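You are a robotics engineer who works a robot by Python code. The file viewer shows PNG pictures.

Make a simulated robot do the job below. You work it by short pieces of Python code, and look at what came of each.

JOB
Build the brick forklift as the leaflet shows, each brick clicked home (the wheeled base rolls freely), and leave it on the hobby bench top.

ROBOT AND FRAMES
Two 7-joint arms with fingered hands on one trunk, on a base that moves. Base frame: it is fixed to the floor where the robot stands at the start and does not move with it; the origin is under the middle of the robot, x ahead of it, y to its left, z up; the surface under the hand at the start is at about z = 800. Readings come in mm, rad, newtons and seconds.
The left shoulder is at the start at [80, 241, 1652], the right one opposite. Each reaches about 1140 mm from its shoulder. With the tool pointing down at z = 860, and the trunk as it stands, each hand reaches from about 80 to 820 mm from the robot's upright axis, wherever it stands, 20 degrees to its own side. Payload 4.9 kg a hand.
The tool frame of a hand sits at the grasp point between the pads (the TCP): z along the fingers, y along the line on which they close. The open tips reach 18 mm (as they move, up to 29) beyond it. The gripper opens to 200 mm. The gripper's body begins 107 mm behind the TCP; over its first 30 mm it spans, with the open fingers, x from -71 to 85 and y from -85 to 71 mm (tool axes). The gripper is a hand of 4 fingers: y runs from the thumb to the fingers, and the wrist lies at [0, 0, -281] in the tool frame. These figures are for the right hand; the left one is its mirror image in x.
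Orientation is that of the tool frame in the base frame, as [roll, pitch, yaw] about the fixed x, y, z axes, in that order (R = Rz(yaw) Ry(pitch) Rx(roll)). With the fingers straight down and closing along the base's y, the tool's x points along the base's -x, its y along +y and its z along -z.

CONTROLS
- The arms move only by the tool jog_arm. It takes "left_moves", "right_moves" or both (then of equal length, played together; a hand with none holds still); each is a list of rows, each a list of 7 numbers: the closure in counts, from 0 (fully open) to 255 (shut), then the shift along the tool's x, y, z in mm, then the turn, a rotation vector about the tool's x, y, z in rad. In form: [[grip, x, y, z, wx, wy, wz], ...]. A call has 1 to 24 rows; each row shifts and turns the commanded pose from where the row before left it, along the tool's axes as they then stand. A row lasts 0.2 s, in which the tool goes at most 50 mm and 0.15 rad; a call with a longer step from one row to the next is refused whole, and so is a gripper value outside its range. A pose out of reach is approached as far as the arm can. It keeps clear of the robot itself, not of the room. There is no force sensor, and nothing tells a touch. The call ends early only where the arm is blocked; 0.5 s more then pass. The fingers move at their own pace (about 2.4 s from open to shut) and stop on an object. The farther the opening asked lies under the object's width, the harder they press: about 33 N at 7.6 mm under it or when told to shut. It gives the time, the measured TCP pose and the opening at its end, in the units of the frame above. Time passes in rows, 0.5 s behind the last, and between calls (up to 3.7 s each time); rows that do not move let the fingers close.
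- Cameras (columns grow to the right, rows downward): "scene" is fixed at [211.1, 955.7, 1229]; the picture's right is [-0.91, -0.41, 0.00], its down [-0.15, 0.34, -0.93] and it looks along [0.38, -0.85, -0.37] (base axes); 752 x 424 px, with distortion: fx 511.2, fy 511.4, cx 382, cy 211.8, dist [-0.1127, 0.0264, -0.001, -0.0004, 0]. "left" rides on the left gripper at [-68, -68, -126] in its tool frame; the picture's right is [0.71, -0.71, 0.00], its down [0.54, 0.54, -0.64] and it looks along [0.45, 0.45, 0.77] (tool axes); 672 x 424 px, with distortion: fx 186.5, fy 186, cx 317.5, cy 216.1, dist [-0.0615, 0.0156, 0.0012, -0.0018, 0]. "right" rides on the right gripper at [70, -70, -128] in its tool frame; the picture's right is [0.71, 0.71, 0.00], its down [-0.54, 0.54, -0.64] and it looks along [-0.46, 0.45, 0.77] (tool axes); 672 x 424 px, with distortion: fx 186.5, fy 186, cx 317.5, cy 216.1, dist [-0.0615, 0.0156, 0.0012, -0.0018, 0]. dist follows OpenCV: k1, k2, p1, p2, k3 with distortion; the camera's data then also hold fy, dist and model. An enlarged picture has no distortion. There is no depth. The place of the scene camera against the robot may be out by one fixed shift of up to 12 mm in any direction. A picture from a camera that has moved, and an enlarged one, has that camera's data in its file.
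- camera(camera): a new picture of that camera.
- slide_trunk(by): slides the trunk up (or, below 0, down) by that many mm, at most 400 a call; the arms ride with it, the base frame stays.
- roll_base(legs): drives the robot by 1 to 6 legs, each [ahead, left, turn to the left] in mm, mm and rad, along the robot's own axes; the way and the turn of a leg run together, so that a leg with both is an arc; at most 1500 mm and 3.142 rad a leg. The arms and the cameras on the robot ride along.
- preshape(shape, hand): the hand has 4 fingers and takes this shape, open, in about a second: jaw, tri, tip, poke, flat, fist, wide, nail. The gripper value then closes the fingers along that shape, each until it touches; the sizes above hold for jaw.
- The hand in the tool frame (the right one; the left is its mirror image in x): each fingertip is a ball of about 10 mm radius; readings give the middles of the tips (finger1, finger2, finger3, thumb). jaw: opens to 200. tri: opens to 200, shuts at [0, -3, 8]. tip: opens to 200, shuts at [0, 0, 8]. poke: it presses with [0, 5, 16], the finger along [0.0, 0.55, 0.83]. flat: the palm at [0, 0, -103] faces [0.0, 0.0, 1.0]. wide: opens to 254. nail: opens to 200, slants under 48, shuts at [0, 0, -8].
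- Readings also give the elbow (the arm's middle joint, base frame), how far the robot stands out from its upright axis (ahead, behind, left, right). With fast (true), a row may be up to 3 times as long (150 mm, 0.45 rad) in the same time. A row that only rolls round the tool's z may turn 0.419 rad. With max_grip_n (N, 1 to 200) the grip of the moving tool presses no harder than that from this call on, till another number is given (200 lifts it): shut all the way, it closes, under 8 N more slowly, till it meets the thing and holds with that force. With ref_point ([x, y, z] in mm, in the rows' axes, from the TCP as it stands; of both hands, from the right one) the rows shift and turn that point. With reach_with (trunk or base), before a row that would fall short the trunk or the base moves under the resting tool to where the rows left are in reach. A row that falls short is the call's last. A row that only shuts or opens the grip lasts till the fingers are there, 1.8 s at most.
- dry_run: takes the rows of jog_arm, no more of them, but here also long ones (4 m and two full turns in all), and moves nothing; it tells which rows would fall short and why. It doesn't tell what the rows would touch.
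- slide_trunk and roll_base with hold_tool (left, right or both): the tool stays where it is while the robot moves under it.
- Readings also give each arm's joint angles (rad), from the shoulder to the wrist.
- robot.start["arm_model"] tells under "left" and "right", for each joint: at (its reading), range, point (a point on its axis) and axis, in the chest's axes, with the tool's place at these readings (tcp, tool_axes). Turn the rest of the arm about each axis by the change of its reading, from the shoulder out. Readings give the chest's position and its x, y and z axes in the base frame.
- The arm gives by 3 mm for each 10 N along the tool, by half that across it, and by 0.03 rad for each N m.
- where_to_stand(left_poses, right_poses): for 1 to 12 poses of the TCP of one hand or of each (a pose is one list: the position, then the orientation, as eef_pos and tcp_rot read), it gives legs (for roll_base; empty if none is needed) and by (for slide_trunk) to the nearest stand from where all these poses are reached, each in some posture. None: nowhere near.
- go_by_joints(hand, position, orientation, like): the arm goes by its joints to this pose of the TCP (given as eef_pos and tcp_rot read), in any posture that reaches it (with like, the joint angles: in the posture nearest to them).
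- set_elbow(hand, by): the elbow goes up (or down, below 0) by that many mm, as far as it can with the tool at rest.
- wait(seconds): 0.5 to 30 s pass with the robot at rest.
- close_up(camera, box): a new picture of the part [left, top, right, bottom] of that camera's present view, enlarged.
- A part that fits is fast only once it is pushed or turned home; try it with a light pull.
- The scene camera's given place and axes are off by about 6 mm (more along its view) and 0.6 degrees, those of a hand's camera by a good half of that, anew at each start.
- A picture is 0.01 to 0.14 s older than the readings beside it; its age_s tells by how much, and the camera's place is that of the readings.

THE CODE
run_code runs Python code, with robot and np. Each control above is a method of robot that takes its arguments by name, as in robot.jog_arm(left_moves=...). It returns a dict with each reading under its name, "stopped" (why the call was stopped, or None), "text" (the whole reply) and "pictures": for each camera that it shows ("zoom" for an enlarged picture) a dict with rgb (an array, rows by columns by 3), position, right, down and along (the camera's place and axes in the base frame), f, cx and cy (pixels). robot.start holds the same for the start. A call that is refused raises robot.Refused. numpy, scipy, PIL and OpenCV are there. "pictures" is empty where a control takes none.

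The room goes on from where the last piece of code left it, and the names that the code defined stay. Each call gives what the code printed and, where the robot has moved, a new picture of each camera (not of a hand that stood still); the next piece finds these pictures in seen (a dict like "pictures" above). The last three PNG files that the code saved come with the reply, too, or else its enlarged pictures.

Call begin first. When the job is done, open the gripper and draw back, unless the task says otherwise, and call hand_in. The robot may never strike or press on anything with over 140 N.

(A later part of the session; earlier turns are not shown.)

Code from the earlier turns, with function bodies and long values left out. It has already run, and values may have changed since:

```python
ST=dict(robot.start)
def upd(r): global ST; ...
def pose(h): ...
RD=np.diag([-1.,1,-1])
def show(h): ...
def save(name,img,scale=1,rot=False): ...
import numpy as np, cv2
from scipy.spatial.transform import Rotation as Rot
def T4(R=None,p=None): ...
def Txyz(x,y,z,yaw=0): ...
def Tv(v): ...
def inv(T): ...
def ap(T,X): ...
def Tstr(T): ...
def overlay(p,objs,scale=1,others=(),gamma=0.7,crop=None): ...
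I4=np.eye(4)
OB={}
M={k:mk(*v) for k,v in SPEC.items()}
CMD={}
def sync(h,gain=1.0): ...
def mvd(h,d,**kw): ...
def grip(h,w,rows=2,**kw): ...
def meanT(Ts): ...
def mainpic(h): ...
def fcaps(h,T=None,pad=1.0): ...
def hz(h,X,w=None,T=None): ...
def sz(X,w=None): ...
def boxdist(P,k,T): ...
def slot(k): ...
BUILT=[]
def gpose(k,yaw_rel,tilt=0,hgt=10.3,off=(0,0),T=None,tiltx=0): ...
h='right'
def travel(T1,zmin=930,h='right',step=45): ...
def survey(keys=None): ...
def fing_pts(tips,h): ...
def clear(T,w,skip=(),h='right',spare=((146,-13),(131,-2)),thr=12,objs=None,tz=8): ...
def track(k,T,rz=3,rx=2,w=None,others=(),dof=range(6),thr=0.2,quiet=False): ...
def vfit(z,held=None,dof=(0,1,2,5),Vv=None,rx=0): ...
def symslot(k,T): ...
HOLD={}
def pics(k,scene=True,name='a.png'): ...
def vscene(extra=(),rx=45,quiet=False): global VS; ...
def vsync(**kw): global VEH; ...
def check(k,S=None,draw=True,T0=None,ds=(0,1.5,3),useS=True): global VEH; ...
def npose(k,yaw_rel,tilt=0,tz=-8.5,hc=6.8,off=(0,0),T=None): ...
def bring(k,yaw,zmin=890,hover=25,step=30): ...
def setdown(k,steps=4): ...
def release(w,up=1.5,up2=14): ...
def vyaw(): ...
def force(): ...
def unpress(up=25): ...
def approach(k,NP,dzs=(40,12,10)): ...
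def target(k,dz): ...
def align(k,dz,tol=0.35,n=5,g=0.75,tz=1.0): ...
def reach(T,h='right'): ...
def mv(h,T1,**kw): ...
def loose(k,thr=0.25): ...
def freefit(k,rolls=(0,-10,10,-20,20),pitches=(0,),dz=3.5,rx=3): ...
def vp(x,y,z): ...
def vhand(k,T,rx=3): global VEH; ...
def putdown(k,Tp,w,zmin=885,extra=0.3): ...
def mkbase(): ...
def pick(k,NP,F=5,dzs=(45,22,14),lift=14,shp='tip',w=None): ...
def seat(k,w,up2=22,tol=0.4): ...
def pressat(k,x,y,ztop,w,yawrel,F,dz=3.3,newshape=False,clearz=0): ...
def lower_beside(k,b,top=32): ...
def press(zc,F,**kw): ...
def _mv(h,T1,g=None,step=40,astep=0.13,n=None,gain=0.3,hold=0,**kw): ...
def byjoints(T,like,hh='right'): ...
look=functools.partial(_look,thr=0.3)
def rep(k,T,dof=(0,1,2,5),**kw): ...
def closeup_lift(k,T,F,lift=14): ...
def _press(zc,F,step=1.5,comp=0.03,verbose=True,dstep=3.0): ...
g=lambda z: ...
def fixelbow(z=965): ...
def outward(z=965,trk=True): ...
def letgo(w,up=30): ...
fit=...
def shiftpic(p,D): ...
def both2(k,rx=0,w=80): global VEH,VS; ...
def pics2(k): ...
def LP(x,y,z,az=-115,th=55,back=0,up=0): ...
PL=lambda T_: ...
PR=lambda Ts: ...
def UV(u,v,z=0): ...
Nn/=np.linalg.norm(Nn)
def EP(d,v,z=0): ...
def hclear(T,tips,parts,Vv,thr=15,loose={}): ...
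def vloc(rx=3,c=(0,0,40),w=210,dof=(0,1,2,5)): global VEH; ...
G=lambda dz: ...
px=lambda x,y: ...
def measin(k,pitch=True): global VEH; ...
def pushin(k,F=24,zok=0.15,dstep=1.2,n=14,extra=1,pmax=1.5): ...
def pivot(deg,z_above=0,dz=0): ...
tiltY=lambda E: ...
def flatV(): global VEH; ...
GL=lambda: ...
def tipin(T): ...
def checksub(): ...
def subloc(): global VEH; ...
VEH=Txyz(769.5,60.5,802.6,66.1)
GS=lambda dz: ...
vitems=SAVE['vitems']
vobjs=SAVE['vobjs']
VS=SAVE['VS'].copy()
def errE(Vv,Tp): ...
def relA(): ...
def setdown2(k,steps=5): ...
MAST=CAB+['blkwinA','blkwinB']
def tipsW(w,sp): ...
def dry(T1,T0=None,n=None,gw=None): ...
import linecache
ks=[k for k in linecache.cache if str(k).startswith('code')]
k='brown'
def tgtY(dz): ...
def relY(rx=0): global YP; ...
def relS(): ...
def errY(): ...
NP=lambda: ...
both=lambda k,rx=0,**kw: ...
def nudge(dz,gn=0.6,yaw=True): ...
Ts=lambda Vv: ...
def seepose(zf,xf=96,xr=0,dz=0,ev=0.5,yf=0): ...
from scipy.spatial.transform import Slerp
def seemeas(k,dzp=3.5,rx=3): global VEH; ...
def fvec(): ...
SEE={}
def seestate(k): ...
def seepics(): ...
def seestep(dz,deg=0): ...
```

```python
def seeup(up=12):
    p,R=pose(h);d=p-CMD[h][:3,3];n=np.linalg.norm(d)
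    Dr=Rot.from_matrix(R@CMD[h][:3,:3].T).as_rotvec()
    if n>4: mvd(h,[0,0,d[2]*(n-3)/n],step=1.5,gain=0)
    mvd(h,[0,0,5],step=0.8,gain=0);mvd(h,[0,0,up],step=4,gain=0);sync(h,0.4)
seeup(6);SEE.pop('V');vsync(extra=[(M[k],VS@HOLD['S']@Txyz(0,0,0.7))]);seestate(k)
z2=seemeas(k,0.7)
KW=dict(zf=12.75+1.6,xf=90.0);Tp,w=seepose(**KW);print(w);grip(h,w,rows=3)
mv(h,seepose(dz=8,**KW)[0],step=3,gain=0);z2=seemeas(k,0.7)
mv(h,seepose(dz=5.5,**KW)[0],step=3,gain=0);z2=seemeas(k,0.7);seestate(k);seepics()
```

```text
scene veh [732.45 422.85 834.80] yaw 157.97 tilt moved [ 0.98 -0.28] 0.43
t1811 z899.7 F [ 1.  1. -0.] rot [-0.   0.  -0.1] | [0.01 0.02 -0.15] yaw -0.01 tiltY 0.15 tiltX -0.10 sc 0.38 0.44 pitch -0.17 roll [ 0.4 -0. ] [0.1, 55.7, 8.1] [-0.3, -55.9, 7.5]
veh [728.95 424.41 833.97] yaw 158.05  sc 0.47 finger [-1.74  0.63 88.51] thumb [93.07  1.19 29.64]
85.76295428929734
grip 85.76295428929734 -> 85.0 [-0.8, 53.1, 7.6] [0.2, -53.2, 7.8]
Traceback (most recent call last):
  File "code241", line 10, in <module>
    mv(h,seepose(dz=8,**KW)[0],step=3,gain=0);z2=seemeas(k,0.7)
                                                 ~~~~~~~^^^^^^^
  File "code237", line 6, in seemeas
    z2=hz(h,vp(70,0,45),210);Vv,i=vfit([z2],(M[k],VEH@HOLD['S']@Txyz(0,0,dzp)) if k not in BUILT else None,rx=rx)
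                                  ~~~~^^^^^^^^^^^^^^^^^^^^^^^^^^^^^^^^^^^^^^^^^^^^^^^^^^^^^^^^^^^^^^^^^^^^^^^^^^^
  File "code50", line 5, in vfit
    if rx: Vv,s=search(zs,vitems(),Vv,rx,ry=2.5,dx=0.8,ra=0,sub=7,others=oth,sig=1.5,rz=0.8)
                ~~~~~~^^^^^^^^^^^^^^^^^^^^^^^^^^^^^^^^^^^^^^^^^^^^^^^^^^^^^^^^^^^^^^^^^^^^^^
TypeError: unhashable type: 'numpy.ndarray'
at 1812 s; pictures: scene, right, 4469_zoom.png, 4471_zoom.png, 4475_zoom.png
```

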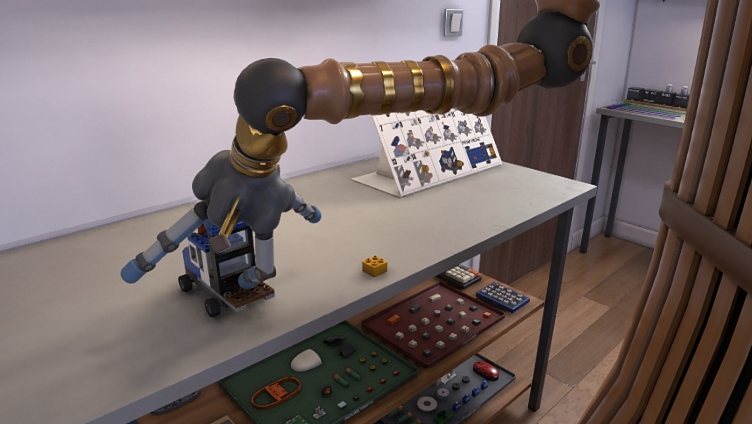

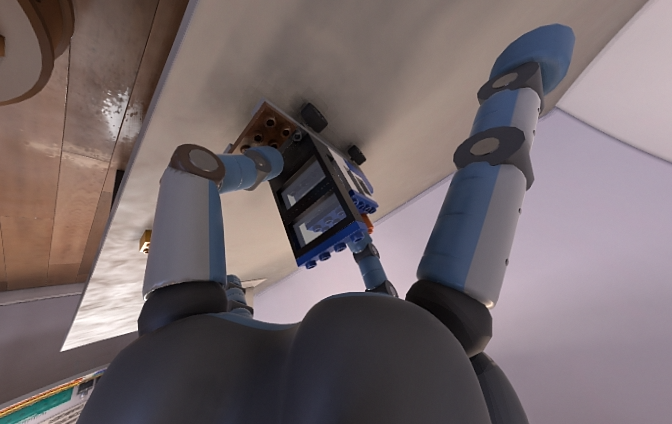

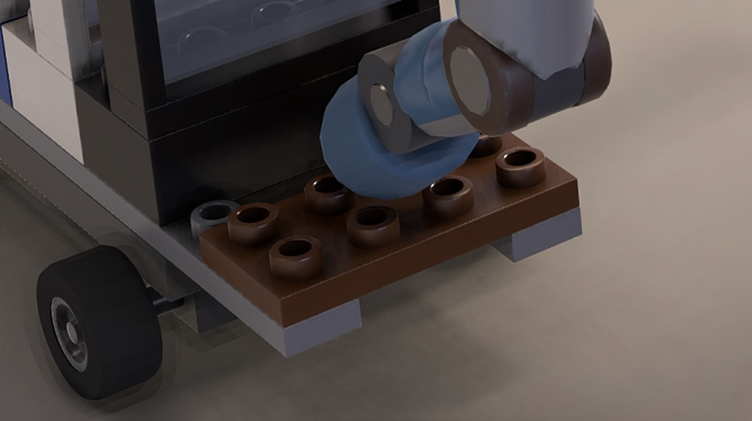

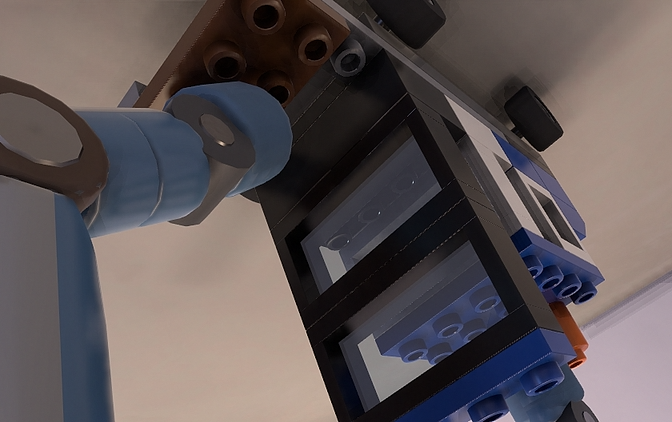

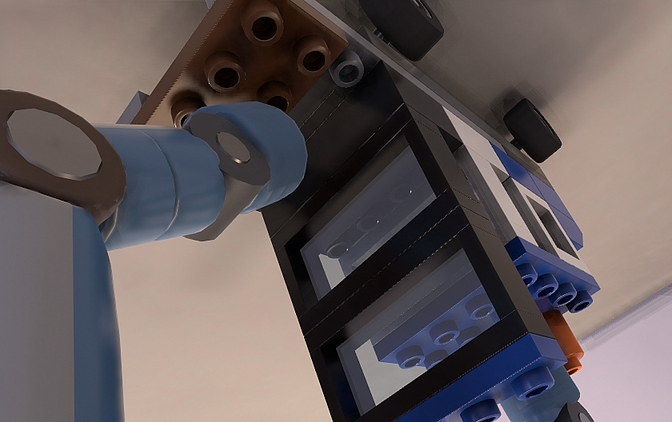

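```python
def uses(name):
    out=[]
    for n,f in list(globals().items()):
        c=getattr(f,'__code__',None) or getattr(getattr(f,'func',None),'__code__',None)
        if c is None: continue
        st=[c]
        while st:
            c=st.pop()
            if name in c.co_names: out.append(n);break
            st+=[x for x in c.co_consts if hasattr(x,'co_names')]
    return out
for nm in('KW','SEE','MAST','YP','SY','dry','nudge','fvec','uses','sl','Th_','Tup','tp','tj','Tm','P'): print(nm,uses(nm))
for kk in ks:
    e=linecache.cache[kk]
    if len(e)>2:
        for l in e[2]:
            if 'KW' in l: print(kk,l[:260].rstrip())
```

```text
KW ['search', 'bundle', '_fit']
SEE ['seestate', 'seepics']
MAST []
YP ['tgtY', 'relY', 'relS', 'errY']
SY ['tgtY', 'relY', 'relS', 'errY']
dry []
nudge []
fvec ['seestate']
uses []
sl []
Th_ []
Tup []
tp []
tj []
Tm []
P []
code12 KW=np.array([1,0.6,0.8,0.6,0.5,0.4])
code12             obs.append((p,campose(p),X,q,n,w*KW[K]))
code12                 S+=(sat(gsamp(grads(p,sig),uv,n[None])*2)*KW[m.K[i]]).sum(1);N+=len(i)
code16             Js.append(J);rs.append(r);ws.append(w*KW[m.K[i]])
at 1812 s; pictures: none, as the robot has not moved
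```

```python
KW=np.array([1,0.6,0.8,0.6,0.5,0.4])
SP=dict(zf=12.75+1.6,xf=90.0)
z2=seemeas(k,0.0)
mv(h,seepose(dz=5.5,**SP)[0],step=3,gain=0);z2=seemeas(k,0.0);seestate(k)
for i in range(10):
    seestep(2.0,0);E=seestate(k)
    if SEE['F']>36 or SEE['pitch']>2.0 or np.hypot(*E[:2,3])>0.9: break
seeup(20);SEE.pop('V');vsync(extra=[(M[k],VS@HOLD['S'])]);seestate(k);seepics()
```

```text
veh [729.01 423.11 833.69] yaw 157.94  sc 0.47 finger [ 0.57 -0.37 88.63] thumb [90.92 -1.19 32.63]
veh [728.33 424.46 833.98] yaw 157.85  sc 0.46 finger [-1.12  1.79 85.57] thumb [89.23  0.93 29.56]
t1813 z898.1 F [-11.  -6.   3.] rot [ 0.  -0.2  0. ] | [0.01 0.02 0.00] yaw 0.07 tiltY 0.22 tiltX -0.08 sc 0.37 0.42 pitch -0.09 roll [ 0.6 -0.1] [-0.8, 53.1, 7.6] [0.2, -53.2, 7.8]
t1814 z896.1 F [ 1. -3. -3.] rot [ 0.1 -0.1  0.1] | [0.01 0.01 -0.02] yaw -0.02 tiltY 0.01 tiltX -0.13 sc 0.38 0.42 pitch -0.09 roll [ 0.5 -0.2] [-1.2, 52.7, 8.0] [0.2, -53.2, 7.8]
t1814 z894.1 F [-3. -3.  5.] rot [-0.   0.1  0.2] | [0.01 0.02 -0.13] yaw 0.04 tiltY 0.13 tiltX -0.15 sc 0.38 0.43 pitch -0.15 roll [ 1.3 -0.1] [0.1, 54.4, 7.5] [0.2, -53.2, 7.8]
t1816 z892.1 F [-3.  4. 15.] rot [-0.   0.5  0.1] | [0.00 0.01 -0.04] yaw -0.05 tiltY -0.11 tiltX -0.18 sc 0.38 0.42 pitch -0.08 roll [-0.9 -0.2] [-0.8, 54.1, 8.4] [-0.5, -51.9, 7.9]
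t1816 z890.1 F [-8.  2. 24.] rot [0.1 0.6 0.1] | [0.00 0.00 -0.05] yaw -0.04 tiltY -0.13 tiltX -0.25 sc 0.38 0.42 pitch -0.12 roll [-0.7 -0.1] [0.1, 53.4, 8.2] [-0.5, -51.9, 7.9]
t1818 z888.1 F [-9.  2. 30.] rot [-0.2  0.9  0.1] | [0.00 0.00 -0.05] yaw -0.03 tiltY -0.07 tiltX -0.23 sc 0.36 0.42 pitch -0.14 roll [ 0.1 -0.1] [0.1, 53.4, 8.2] [0.4, -51.5, 8.0]
t1818 z886.1 F [-9.  2. 38.] rot [-0.1  1.1  0.1] | [0.00 0.01 -0.04] yaw -0.07 tiltY -0.19 tiltX -0.19 sc 0.37 0.41 pitch -0.13 roll [-0.  -0.1] [0.1, 53.4, 8.2] [0.4, -51.5, 8.0]
scene veh [731.60 423.22 834.80] yaw 157.95 tilt moved [ 0.92 -0.02] 0.41
t1823 z917.1 F [-5.  4.  0.] rot [-0.  -0.2  0.1] | [0.03 0.05 -0.09] yaw 0.16 tiltY 0.50 tiltX -0.00 sc 0.43 0.44 pitch -0.14 roll [ 0.4 -0.1] [0.0, 51.4, 7.4] [0.4, -52.3, 8.9]
at 1823 s; pictures: scene, right, a.png
```

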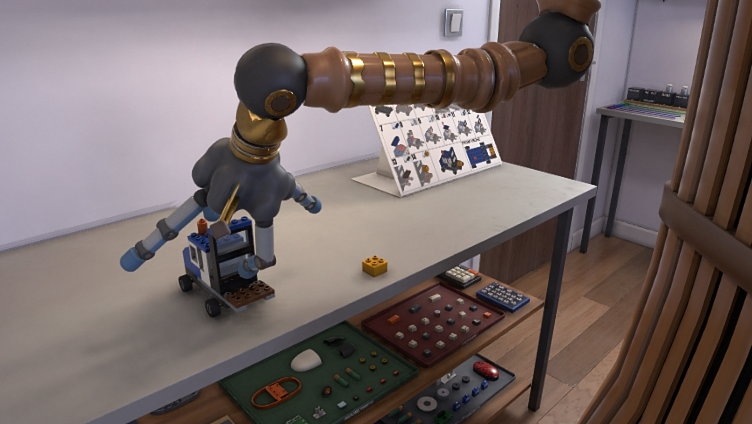

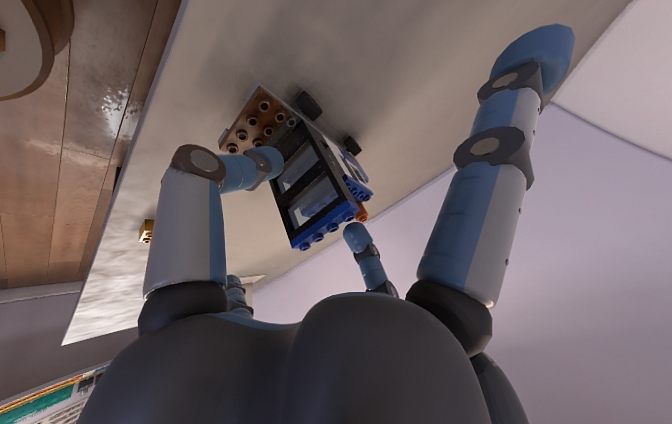

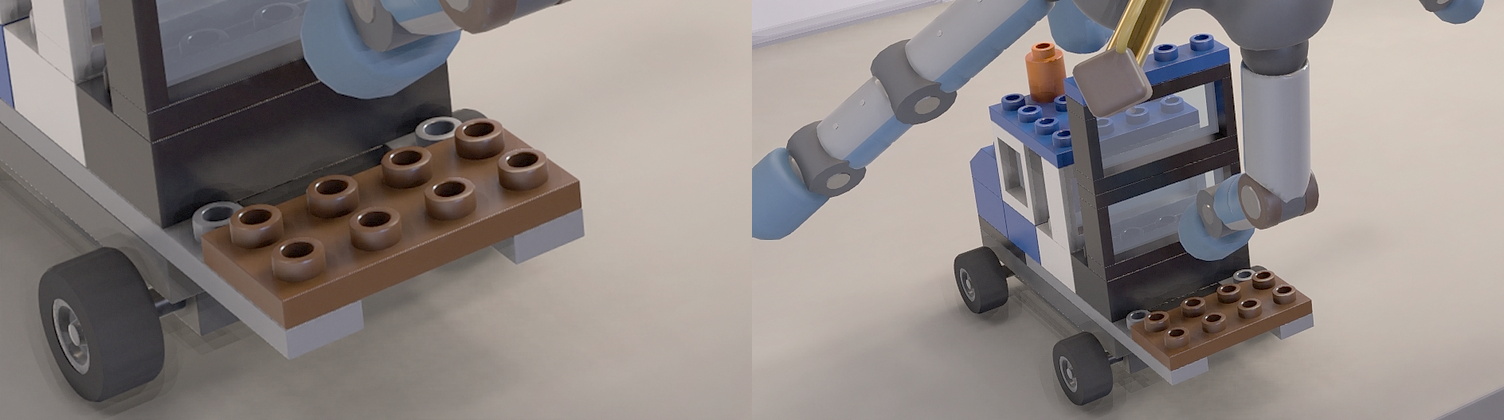

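```python
BUILT.append('brown');OB.pop('brown')
mvd(h,4*VEH[:3,0]+[0,0,25],step=8);mvd(h,[0,0,85],step=15)
k='yellow';OB[k]=Txyz(540.2,246.0,802.6,-22.3)
NP=lambda:gpose('yellow',0,-40,13.5,(2,0))
T1=T4(None,[0,0,170])@NP();print(dry(T1,n=12))
sl=Slerp([0,1],Rot.from_matrix([CMD[h][:3,:3],T1[:3,:3]]));T0=CMD[h].copy()
ok=True
for s in np.linspace(0,1,9):
    c=hclear(T4(sl(s).as_matrix(),T0[:3,3]*(1-s)+T1[:3,3]*s),tipsW(86,(146,-13)),MAST+['brown'],VEH,thr=25);print(round(s,2),c);ok&=not c or min(c.values())>12
assert ok
mv(h,T1,step=25,astep=0.12);grip(h,46,rows=3,max_grip_n=200);show(h)
mv(h,T4(None,[0,0,45])@NP(),step=20);z,T=look(k,dof=(0,1,2,5),rx=5);OB[k]=T
mv(h,T4(None,[0,0,20])@NP(),step=8,gain=0);z,T=look(k,dof=(0,1,2,5),rx=3);OB[k]=T
save('a.png',np.hstack([overlay(z,[(M[k],T,(255,0,0))])[:420],g(sz(T[:3,3]+[0,0,10],160))]))
```

```text
every row is in reach
right fingertips at the last pose, as now bent (base frame): [[426.0, 293.0, 908.0], [561.0, 293.0, 986.0], [632.0, 208.0, 1096.0], [522.0, 197.0, 985.0]]
0.0 {}
0.12 {}
0.25 {}
0.38 {}
0.5 {}
0.62 {}
0.75 {}
0.88 {}
1.0 {}
grip 46 -> 45.3 [0.1, 32.4, 7.9] [-0.7, -32.3, 8.0]
right [537.9 246.9 992.6] [ -0.03 -40.05 -22.38] open 45.3 q [-0.51 -0.5  -0.03  2.16 -0.69 -1.5  -0.23] t 1831.8
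yellow [540.11 247.53 802.62] yaw -22.62 tiltY 0.00 tiltX 0.00 | tool [-39.40 2.01 -50.13] yaw -0.42 tiltY 40.01 tiltX -0.28 0.46
yellow [540.29 245.88 801.95] yaw -22.94 tiltY 0.00 tiltX 0.00 | tool [-22.89 -1.46 -33.40] yaw -0.42 tiltY 40.00 tiltX -0.27 0.5
at 1835 s; pictures: scene, right, a.png
```

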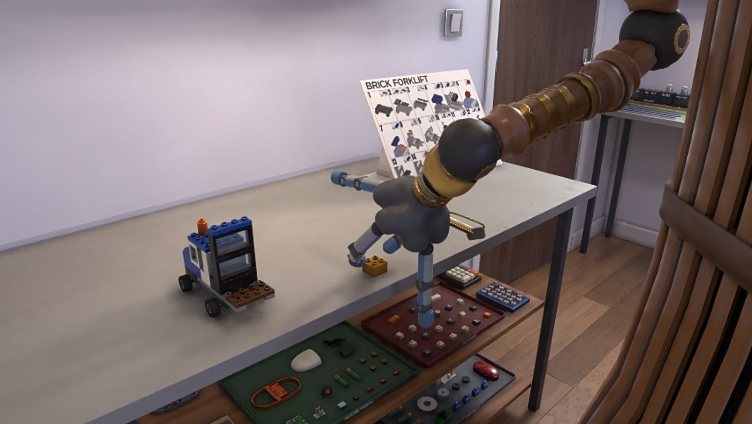

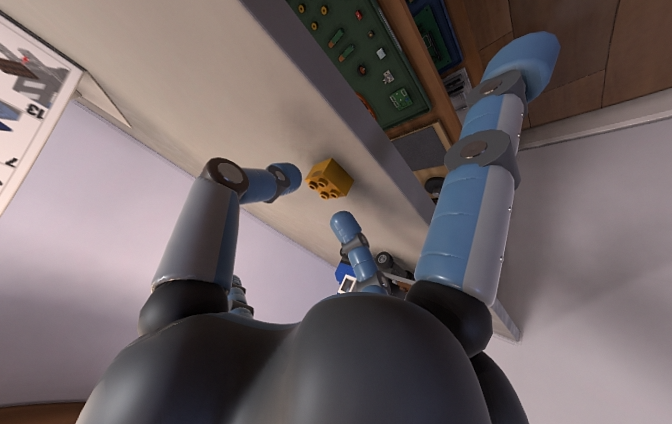

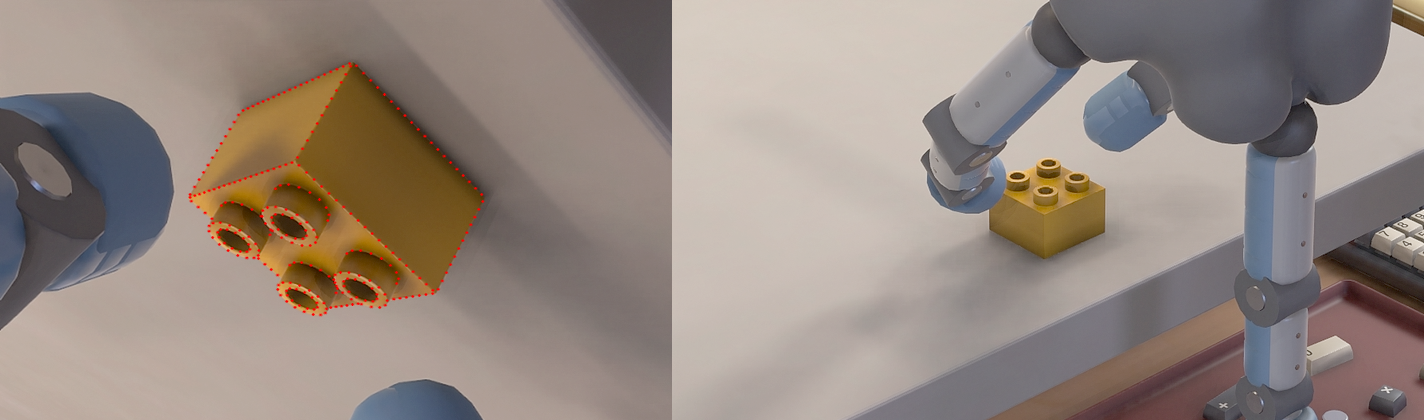

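```python
mv(h,T4(None,[0,0,7])@NP(),step=5,gain=0);z,T=look(k,dof=(0,1,2,5),rx=2);OB[k]=T;print(tipin(T))
for i in range(3):
    mv(h,NP(),step=3,gain=0);z,T=look(k,dof=(0,1,2,5),rx=1.5);OB[k]=T;e=tipin(T)-[2,0,13.5];print('tip mid in brick',tipin(T))
    if abs(e[2])<0.8 and abs(e[1])<0.9: break
grip(h,0,rows=4,max_grip_n=3.5);z,T=track(k,T);Th=inv(CMD[h])@T;print(Tstr(T),tipin(T),ST[h+'_fingertips'])
for d in(4,10):
    mvd(h,[0,0,d],step=2.5,gain=0);z,T=track(k,CMD[h]@Th,rz=3);Th=inv(CMD[h])@T;print(Tstr(T),tipin(T),ST[h+'_fingertips'])
upd(robot.wait(seconds=2));z,T=track(k,CMD[h]@Th,rz=3);Th=inv(CMD[h])@T;print(Tstr(T),tipin(T),ST[h+'_fingertips'])
HOLD['T']=Th;HOLD['bias']=np.zeros(3);HOLD['fixR']=None
save('a.png',np.hstack([overlay(z,[(M[k],T,(255,0,0))])[:420],g(sz(T[:3,3]+[0,0,8],110))]))
```

```text
yellow [540.72 245.93 802.48] yaw -22.72 tiltY 0.00 tiltX 0.00 | tool [-14.08 0.22 -22.26] yaw 0.29 tiltY 40.00 tiltX 0.19 0.49
[ 1.62 -0.23 19.98]
yellow [539.97 246.05 801.91] yaw -22.46 tiltY 0.00 tiltX 0.00 | tool [-11.14 -0.18 -17.01] yaw 0.34 tiltY 40.00 tiltX 0.22 0.49
tip mid in brick [ 2.74  0.16 14.06]
grip 0 -> 26.4 [-0.3, 23.4, 9.2] [0.2, -24.2, 8.6]
t1838.5 z822.1 yellow in tool [-11.14 -0.63 -16.60] yaw 0.73 tiltY 39.99 tiltX 1.17 0.48 26.4
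[539.55 245.74 802.23] yaw -22.16 tiltY -0.00 tiltX 0.70 [ 3.01  0.76 13.74] [[134.1, -0.4, -4.0], [-0.3, 23.4, 9.2], [-135.8, 0.1, -5.2], [0.2, -24.2, 8.6]]
t1839.3 z826.1 yellow in tool [-11.17 -0.62 -16.74] yaw 0.74 tiltY 39.99 tiltX 1.12 0.49 26.4
[539.62 245.72 806.10] yaw -22.15 tiltY -0.01 tiltX 0.64 [ 2.94  0.75 13.87] [[129.1, 0.3, -0.9], [-0.3, 23.4, 9.2], [-129.3, 0.2, -1.7], [0.2, -24.2, 8.6]]
t1840.6 z836.1 yellow in tool [-11.10 -0.52 -16.87] yaw 0.90 tiltY 39.97 tiltX 1.27 0.51 26.3
[539.78 245.76 816.05] yaw -22.03 tiltY -0.03 tiltX 0.69 [ 2.82  0.65 13.92] [[129.1, 0.3, -0.9], [-0.3, 23.4, 9.2], [-129.2, 0.4, -1.1], [0.2, -24.2, 8.6]]
t1842.6 z836.1 yellow in tool [-11.11 -0.52 -16.86] yaw 0.90 tiltY 39.96 tiltX 1.27 0.5 26.3
[539.77 245.76 816.05] yaw -22.03 tiltY -0.03 tiltX 0.69 [ 2.83  0.66 13.92] [[129.1, 0.3, -0.9], [-0.3, 23.4, 9.2], [-129.2, 0.4, -1.1], [0.2, -24.2, 8.6]]
at 1843 s; pictures: scene, right, a.png
```

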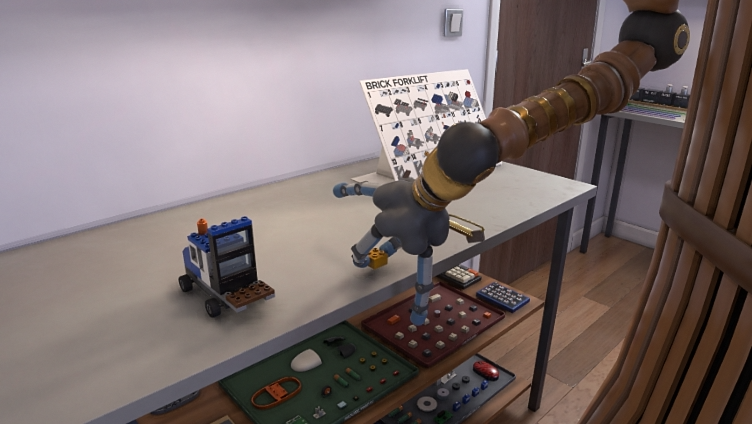

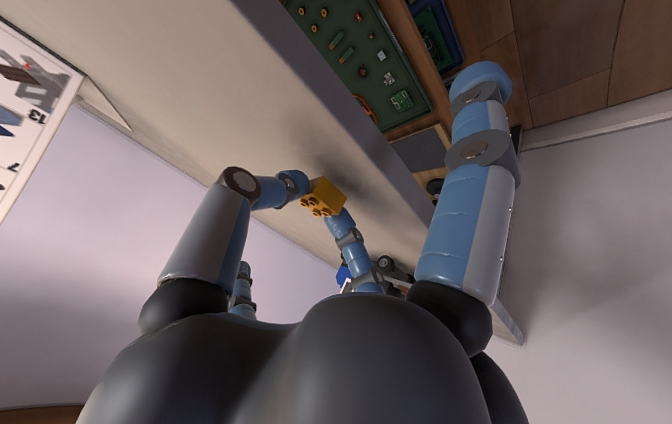

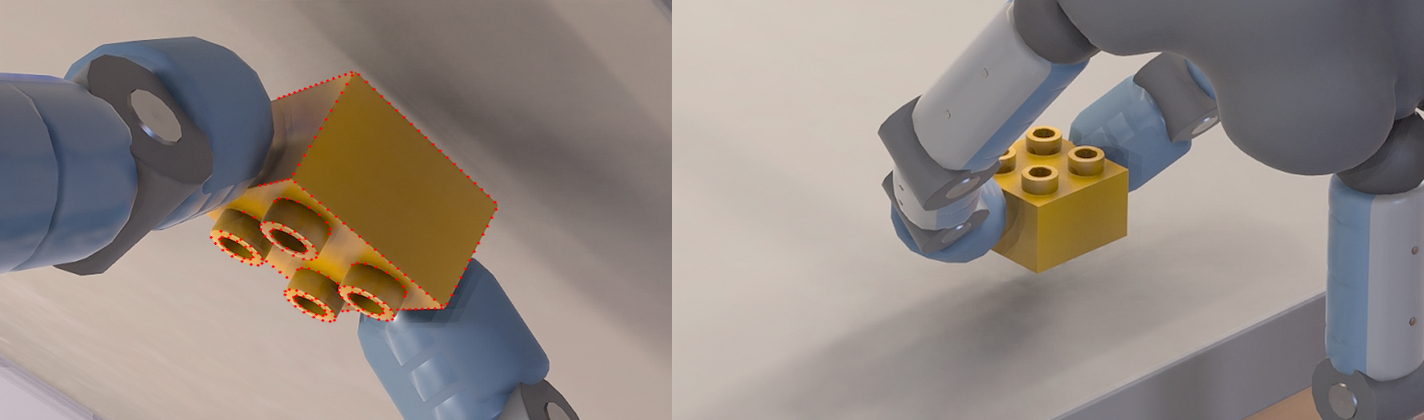

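```python
mvd(h,[0,0,66],step=14)
vsync();S=slot(k);c=[S@Txyz(0,0,0,90*i) for i in range(4)]
HOLD['S']=max(c,key=lambda S:(VEH@S@inv(HOLD['T']))[:3,0]@CMD[h][:3,0])
T1=T4(None,-8*Nn)@target(k,36);T0=CMD[h].copy();tp=ST[h+'_fingertips'];ok=True
for s in np.linspace(0,1,9):
    Ti=T4(T1[:3,:3],T0[:3,3]*(1-s)+T1[:3,3]*s);c=hclear(Ti,tp,MAST+['brown'],VEH,thr=25);print(round(s,2),c);ok&=not c or min(c.values())>12
for dz in (25,12,3.3): print(dz,hclear(target(k,dz),tp,MAST+['brown'],VEH,thr=20))
print(T0[:3,3],T1[:3,3],dry(T1));assert ok
mv(h,T1,step=18,astep=0.1);show(h)
vsync(extra=[(M[k],CMD[h]@HOLD['T'])],rx=10)
E=both(k,rx=3)
mv(h,target(k,20),step=6,gain=0);E=both(k,rx=2);pics2(k)
```

```text
scene veh [731.56 423.27 834.80] yaw 157.96 tilt moved [ 0.06 -0.03] 0.46
0.0 {}
0.12 {}
0.25 {}
0.38 {}
0.5 {}
0.62 {}
0.75 {}
0.88 {}
1.0 {}
25 {'f:blkwinA': 17.4, 't:blkwinA': 18.7}
12 {'f:blk24': 18.7, 'f:blkwinA': 17.4, 'f:brown': 10.8, 't:blkwinA': 18.7, 't:brown': 11.2}
3.3 {'f:blk24': 17.4, 'f:blkwinA': 17.4, 'f:brown': 2.1, 't:blk24': 18.7, 't:blkwinA': 18.7, 't:brown': 2.5}
[537.67 247.19 902.28] [630.74 463.17 903.35] every row is in reach
right fingertips at the last pose, as now bent (base frame): [[538.0, 501.0, 822.0], [645.0, 484.0, 897.0], [721.0, 427.0, 988.0], [625.0, 439.0, 898.0]]
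right [629.6 463.4 901.3] [ -0.89 -40.05 -21.92] open 25.1 q [-0.52  0.05 -0.14  1.48 -0.69 -1.48 -0.04] t 1847.8
scene veh [731.44 423.33 834.80] yaw 157.97 tilt moved [ 0.14 -0.01] 0.43
t1848 z902.7 err2 [8.39 0.91 34.59] yaw -0.75 tiltY 0.21 tiltX 1.00 | ih [11.21 -0.67 17.  ] sc 0.49 0.38 0.44 F -5 veh [729.21 422.9  834.83]
t1849 z888.2 err2 [-0.54 -0.44 21.82] yaw 0.16 tiltY -0.07 tiltX 0.01 | ih [11.19 -0.63 17.05] sc 0.50 0.36 0.41 F 3 veh [728.51 422.5  832.98]
at 1849 s; pictures: scene, right, a.png
```

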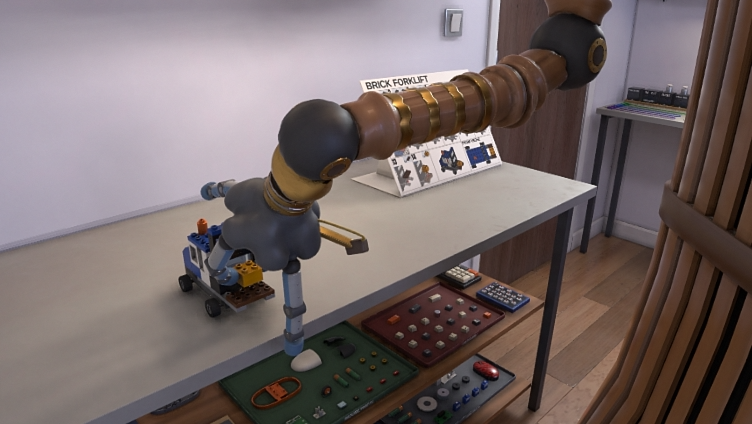

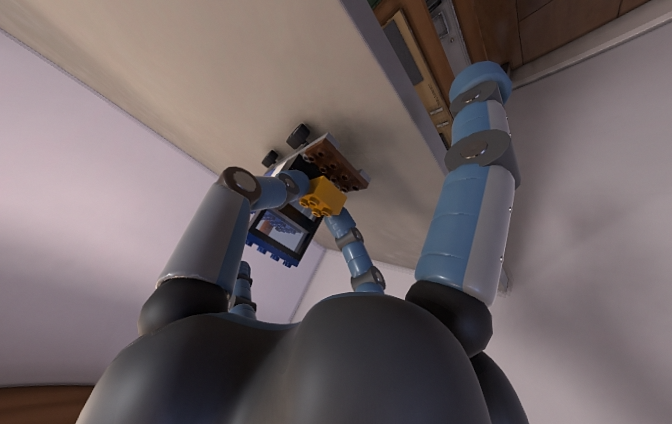

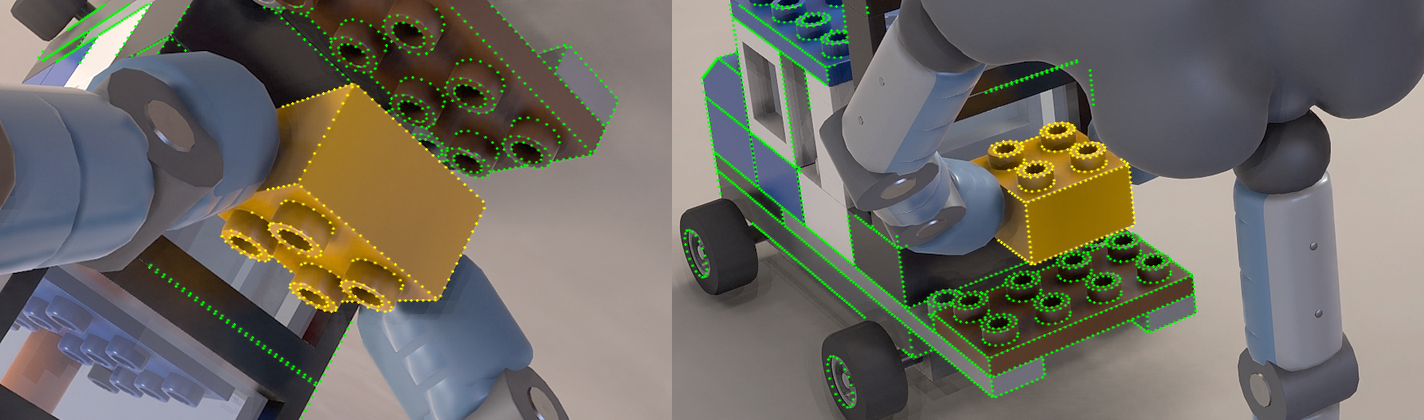

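```python
E=nudge(12);E=nudge(7.5);E=nudge(6)
for i in range(5):
    if np.hypot(*E[:2,3])<0.3 and E[2,3]<5.9: break
    E=nudge(5.4,gn=0.55)
last=E[2,3]
for i in range(5):
    e=E[:3,3];d=-(VEH[:3,:3]@e)*0.5 if np.hypot(*e[:2])>0.3 and e[2]>4.5 else np.zeros(3);d[2]=-0.8
    mvd(h,d,gain=0);E=both(k)
    if E[2,3]<3.55 or (last-E[2,3]<0.2 and E[2,3]<4.5): break
    last=E[2,3]
pics2(k)
```

```text
t1850 z880.3 err2 [-0.27 0.38 14.72] yaw 0.25 tiltY -0.02 tiltX 0.04 | ih [11.22 -0.66 17.  ] sc 0.50 0.36 0.42 F 5 veh [728.55 422.9  832.23]
t1851 z874.5 err2 [0.23 -0.60 8.43] yaw 0.33 tiltY -0.02 tiltX 0.03 | ih [11.22 -0.65 17.  ] sc 0.48 0.37 0.43 F 1 veh [728.58 422.07 832.75]
t1852 z872.6 err2 [-0.10 -0.95 6.66] yaw 0.93 tiltY 0.02 tiltX -1.25 | ih [11.21 -0.59 16.6 ] sc 0.47 0.37 0.42 F 0 veh [728.08 422.   832.89]
t1852 z871.6 err2 [-0.34 0.62 5.15] yaw 0.38 tiltY 0.01 tiltX -1.34 | ih [11.31 -0.71 16.33] sc 0.45 0.34 0.42 F 4 veh [727.85 422.89 833.54]
t1853 z871.8 err2 [0.09 0.22 6.75] yaw -0.05 tiltY 0.04 tiltX -1.34 | ih [11.21 -0.56 16.57] sc 0.46 0.34 0.42 F 5 veh [728.47 423.14 832.02]
t1853 z870.7 err2 [-0.31 0.02 5.13] yaw -0.13 tiltY 0.01 tiltX -1.36 | ih [11.29 -0.68 16.38] sc 0.44 0.33 0.42 F 6 veh [727.91 423.2  832.65]
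t1854 z870.9 err2 [0.71 -0.06 4.72] yaw -0.84 tiltY 0.08 tiltX -0.35 | ih [11.15 -0.56 17.06] sc 0.47 0.34 0.43 F 2 veh [729.2  422.66 832.85]
t1854 z871.5 err2 [0.50 -0.43 5.35] yaw -0.41 tiltY 0.04 tiltX -0.33 | ih [11.24 -0.69 16.85] sc 0.46 0.33 0.42 F 6 veh [729.04 422.35 832.86]
t1855 z870.7 err2 [0.16 -0.36 3.99] yaw -0.41 tiltY 0.05 tiltX -0.31 | ih [11.28 -0.74 16.76] sc 0.46 0.33 0.42 F 2 veh [728.8  422.23 833.46]
t1855 z869.9 err2 [0.09 -0.48 4.19] yaw -0.42 tiltY 0.04 tiltX -0.31 | ih [11.29 -0.75 16.74] sc 0.45 0.33 0.42 F 5 veh [728.66 422.13 832.47]
at 1855 s; pictures: scene, right, a.png
```

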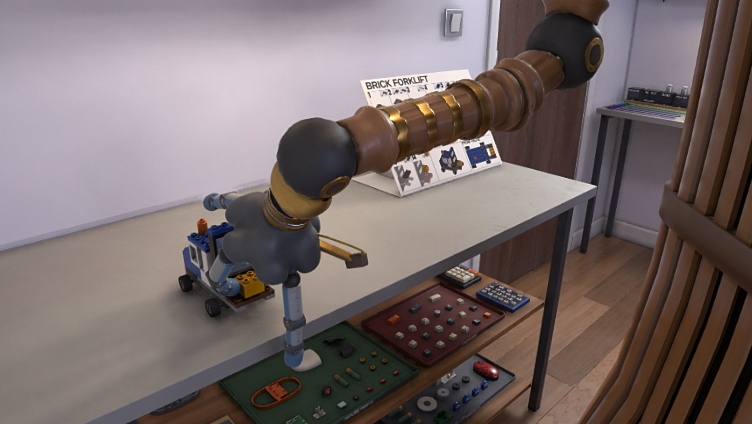

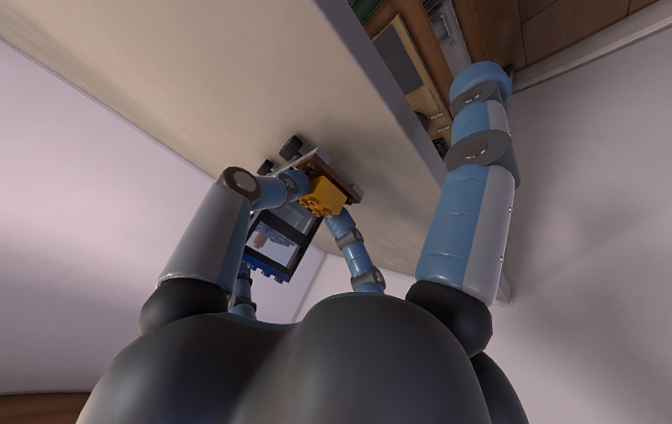

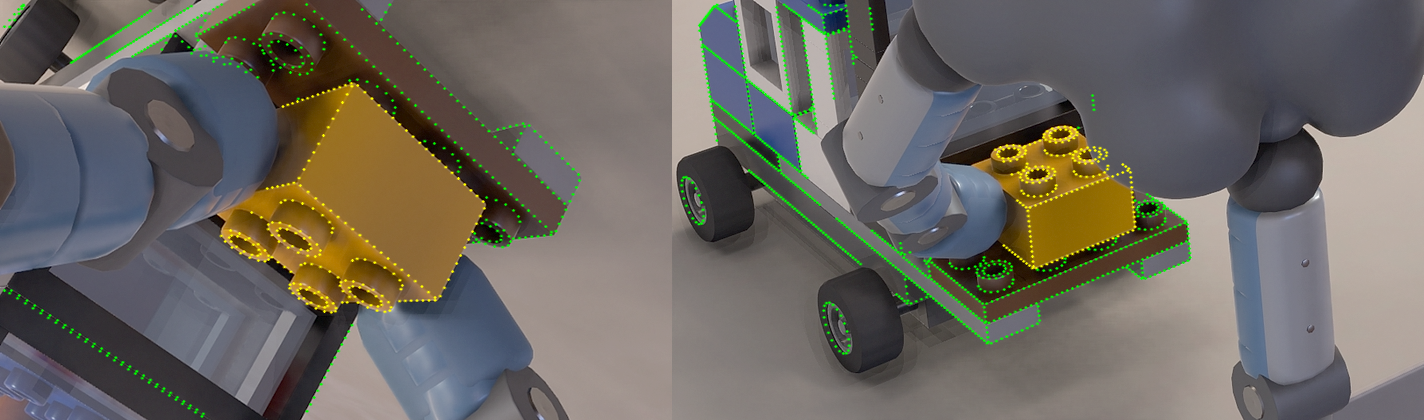

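```python
for i in range(4):
    e=E[:3,3];d=-(VEH[:3,:3]@np.r_[e[:2],0])*0.9;d[2]=-0.35
    mvd(h,d,gain=0);E=both(k)
    if E[2,3]<3.7 or np.hypot(*E[:2,3])<0.2: break
SEE.clear();seestate(k);seepics()
```

```text
t1855 z869.5 err2 [0.04 0.01 3.39] yaw -0.13 tiltY 0.20 tiltX -0.84 | ih [11.18 -0.5  16.62] sc 0.46 0.34 0.43 F 2 veh [728.83 422.42 833.09]
t1855 z869.5 F [ 3. -0.  2.] rot [ 0.3  0.1 -0. ] | [0.01 0.02 3.53] yaw 0.07 tiltY 0.82 tiltX -0.57 sc 0.43 0.42 pitch -0.17 roll [ 0.7 -0.2] [0.3, 23.9, 8.7] [0.2, -24.2, 8.6]
at 1855 s; pictures: scene, a.png
```

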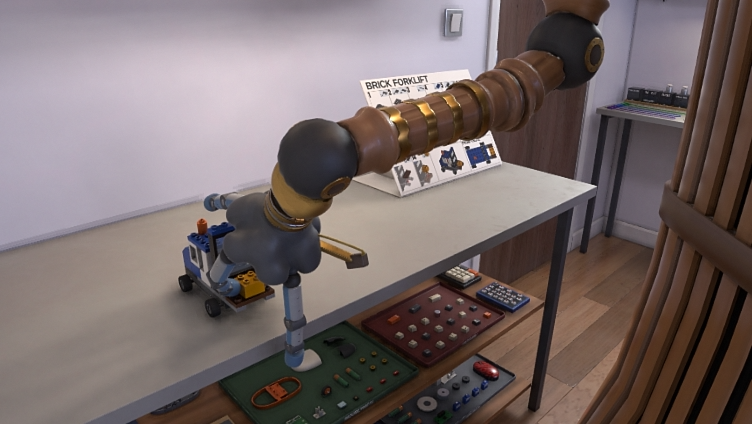

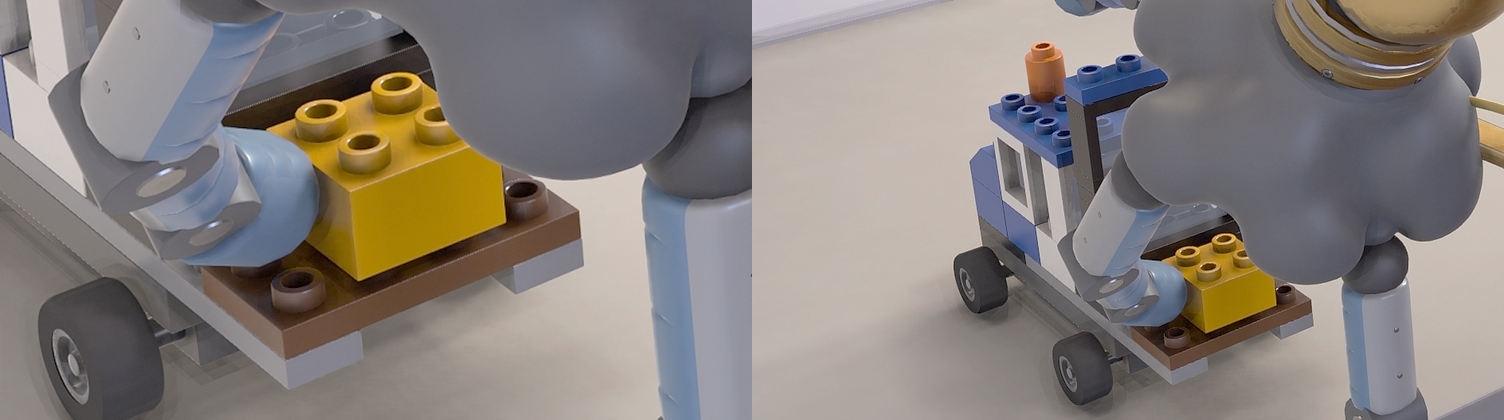

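```python
mvd(h,[0,0,0.4],gain=0);grip(h,46,rows=3,max_grip_n=200);mvd(h,[0,0,26],step=5,gain=0)
Ts=lambda Vv:Vv@HOLD['S']@Txyz(0,0,3)
vsync(extra=[(M[k],Ts(VS))]);vhand(k,Ts(VEH));z,T,E,sc=freefit(k,rolls=(0,-3,3),rx=1.8)
save('a.png',np.hstack([overlay(z,[(M[k],T,(255,0,0))]+vobjs())[:420],g(sz(ap(VS,np.array([96,0,20.])),100))]))
SP=dict(zf=13.1+18.94+0.2,xf=94.0)
Tp,w=seepose(**SP);print(w,Tstr(Tp@T4(RD)))
for dz in (0,5,20,50,90): print(dz,hclear(seepose(dz=dz,**SP)[0],tipsW(w,(146,-13)),MAST+['brown','yellow'],VEH,thr=22))
```

```text
grip 46 -> 46.1 [1.5, 33.2, 8.6] [-0.1, -33.3, 9.4]
scene veh [732.13 422.96 834.80] yaw 158.12 tilt moved [-0.35  0.08] 0.42
veh [730.02 423.57 832.78] yaw 158.11  0.37 tcp in veh [98.77  0.96 63.13]
free yellow [0.27 0.07 3.87] yaw -0.12 tiltY -0.05 tiltX -0.47 0.49
81.263397138354 [683.65 442.19 901.27] yaw -111.89 tiltY 0.00 tiltX 21.83
0 {'f:wwinA': 9.4, 'f:wwinB': 9.4, 'f:wwin4': 9.4, 'f:blue44': -5.2, 'f:orange': 2.8, 't:blk24': 21.9, 't:blkwinA': 19.5, 't:brown': 14.7, 't:yellow': -4.6}
5 {'f:wwinA': 12.7, 'f:wwinB': 12.7, 'f:wwin4': 12.7, 'f:blue44': -0.2, 'f:orange': 3.4, 't:blkwinA': 19.5, 't:brown': 19.7, 't:yellow': 0.4}
20 {'f:blue44': 14.8, 'f:orange': 6.6, 't:blkwinA': 19.5, 't:blkwinB': 19.6, 't:yellow': 15.4}
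50 {'t:blkwinB': 19.5}
90 {}
at 1859 s; pictures: scene, right, a.png
```

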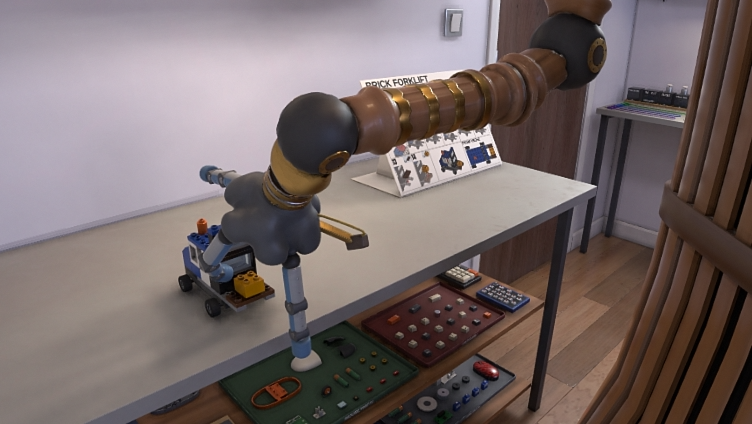

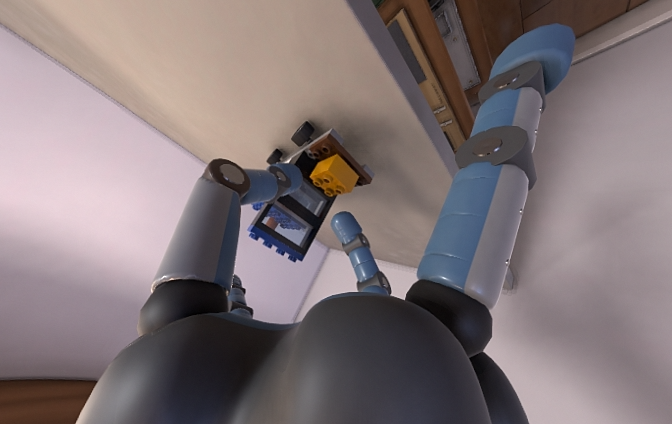

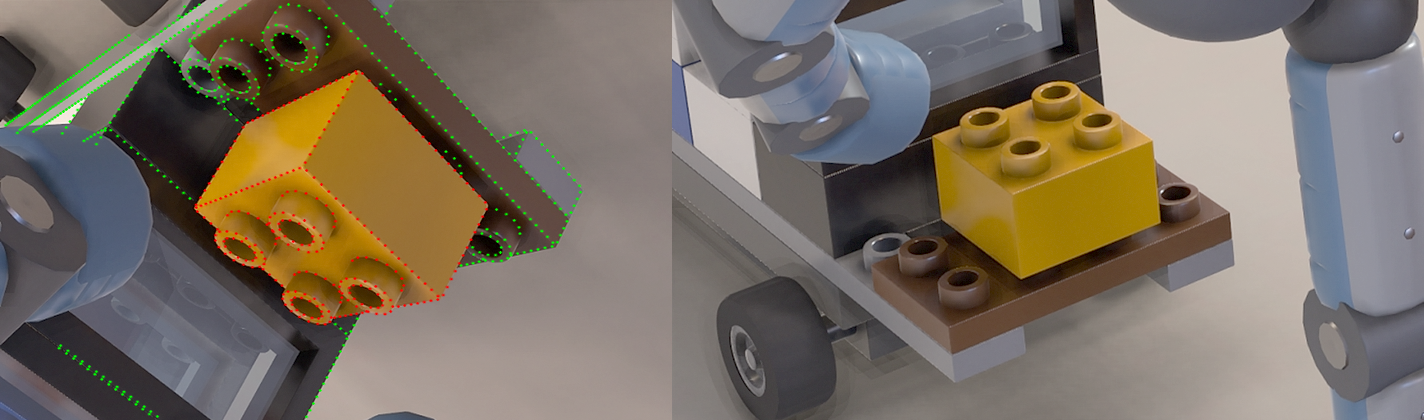

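```python
SP=dict(zf=13.1+18.94+0.2,xf=94.3,xr=15.5)
Tp,w=seepose(**SP);print(w,Tstr(Tp@T4(RD)))
for dz in (-3,5,20,50,90): print(dz,hclear(seepose(dz=dz,**SP)[0],tipsW(w,(146,-13)),MAST+['brown','yellow'],VEH,thr=22))
mvd(h,[0,0,85],step=15);grip(h,w,rows=3,max_grip_n=200)
T0=CMD[h].copy();Th_=seepose(dz=115,**SP)[0];sl=Slerp([0,1],Rot.from_matrix([T0[:3,:3],Th_[:3,:3]]));ok=True
for s in np.linspace(0,1,7):
    c=hclear(T4(sl(s).as_matrix(),T0[:3,3]*(1-s)+Th_[:3,3]*s),tipsW(w,(146,-13)),MAST+['yellow'],VEH,thr=30);print(round(s,2),c);ok&=not c or min(c.values())>15
assert ok
mv(h,Th_,step=20,astep=0.12);show(h)
mv(h,seepose(dz=78,**SP)[0],step=15);z2=seemeas(k,rx=5)
mv(h,seepose(dz=30,**SP)[0],step=10,gain=0);z2=seemeas(k)
mv(h,seepose(dz=13,**SP)[0],step=5,gain=0);z2=seemeas(k)
save('a.png',np.hstack([overlay(z2,vobjs())[:420],g(sz(ap(VS,np.array([45,0,50.])),200))]))
```

```text
67.33679407901346 [675.88 445.32 901.06] yaw -111.89 tiltY 0.00 tiltX 25.54
-3 {'f:wwinA': 13.5, 'f:wwinB': 13.5, 'f:wwin4': -1.7, 'f:blue44': -8.2, 'f:orange': 18.4, 'f:blkwinB': 19.6, 't:blk24': 21.2, 't:blkwinA': 19.8, 't:brown': 11.7, 't:yellow': -7.6}
5 {'f:wwinA': 17.4, 'f:wwinB': 17.4, 'f:wwin4': 6.3, 'f:blue44': -0.2, 'f:orange': 18.7, 'f:blkwinB': 19.6, 't:blkwinA': 19.8, 't:brown': 19.7, 't:yellow': 0.4}
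20 {'f:wwin4': 21.3, 'f:blue44': 14.8, 'f:orange': 21.6, 'f:blkwinB': 19.6, 't:blkwinA': 19.8, 't:blkwinB': 19.9, 't:yellow': 15.4}
50 {'t:blkwinB': 19.8}
90 {}
grip 67.33679407901346 -> 65.5 [-0.2, 43.3, 7.8] [0.1, -43.0, 9.2]
0.0 {}
0.17 {}
0.33 {}
0.5 {}
0.67 {}
0.83 {}
1.0 {}
right [ 675.3  445.6 1017.1] [  25.53    0.17 -112.05] open 65.7 q [-0.44  0.1   0.01  1.78 -0.42 -1.72  1.15] t 1865.1
veh [728.30 423.34 834.24] yaw 158.12  sc 0.44 finger [ 14.71  -0.87 156.53] thumb [ 91.98  -1.19 118.06]
veh [727.69 423.58 834.06] yaw 158.17  sc 0.47 finger [ 15.27   0.18 110.11] thumb [92.53 -0.18 71.63]
veh [726.72 423.75 833.40] yaw 158.16  sc 0.46 finger [14.95  0.   93.57] thumb [92.21 -0.3  55.1 ]
at 1869 s; pictures: scene, right, a.png
```

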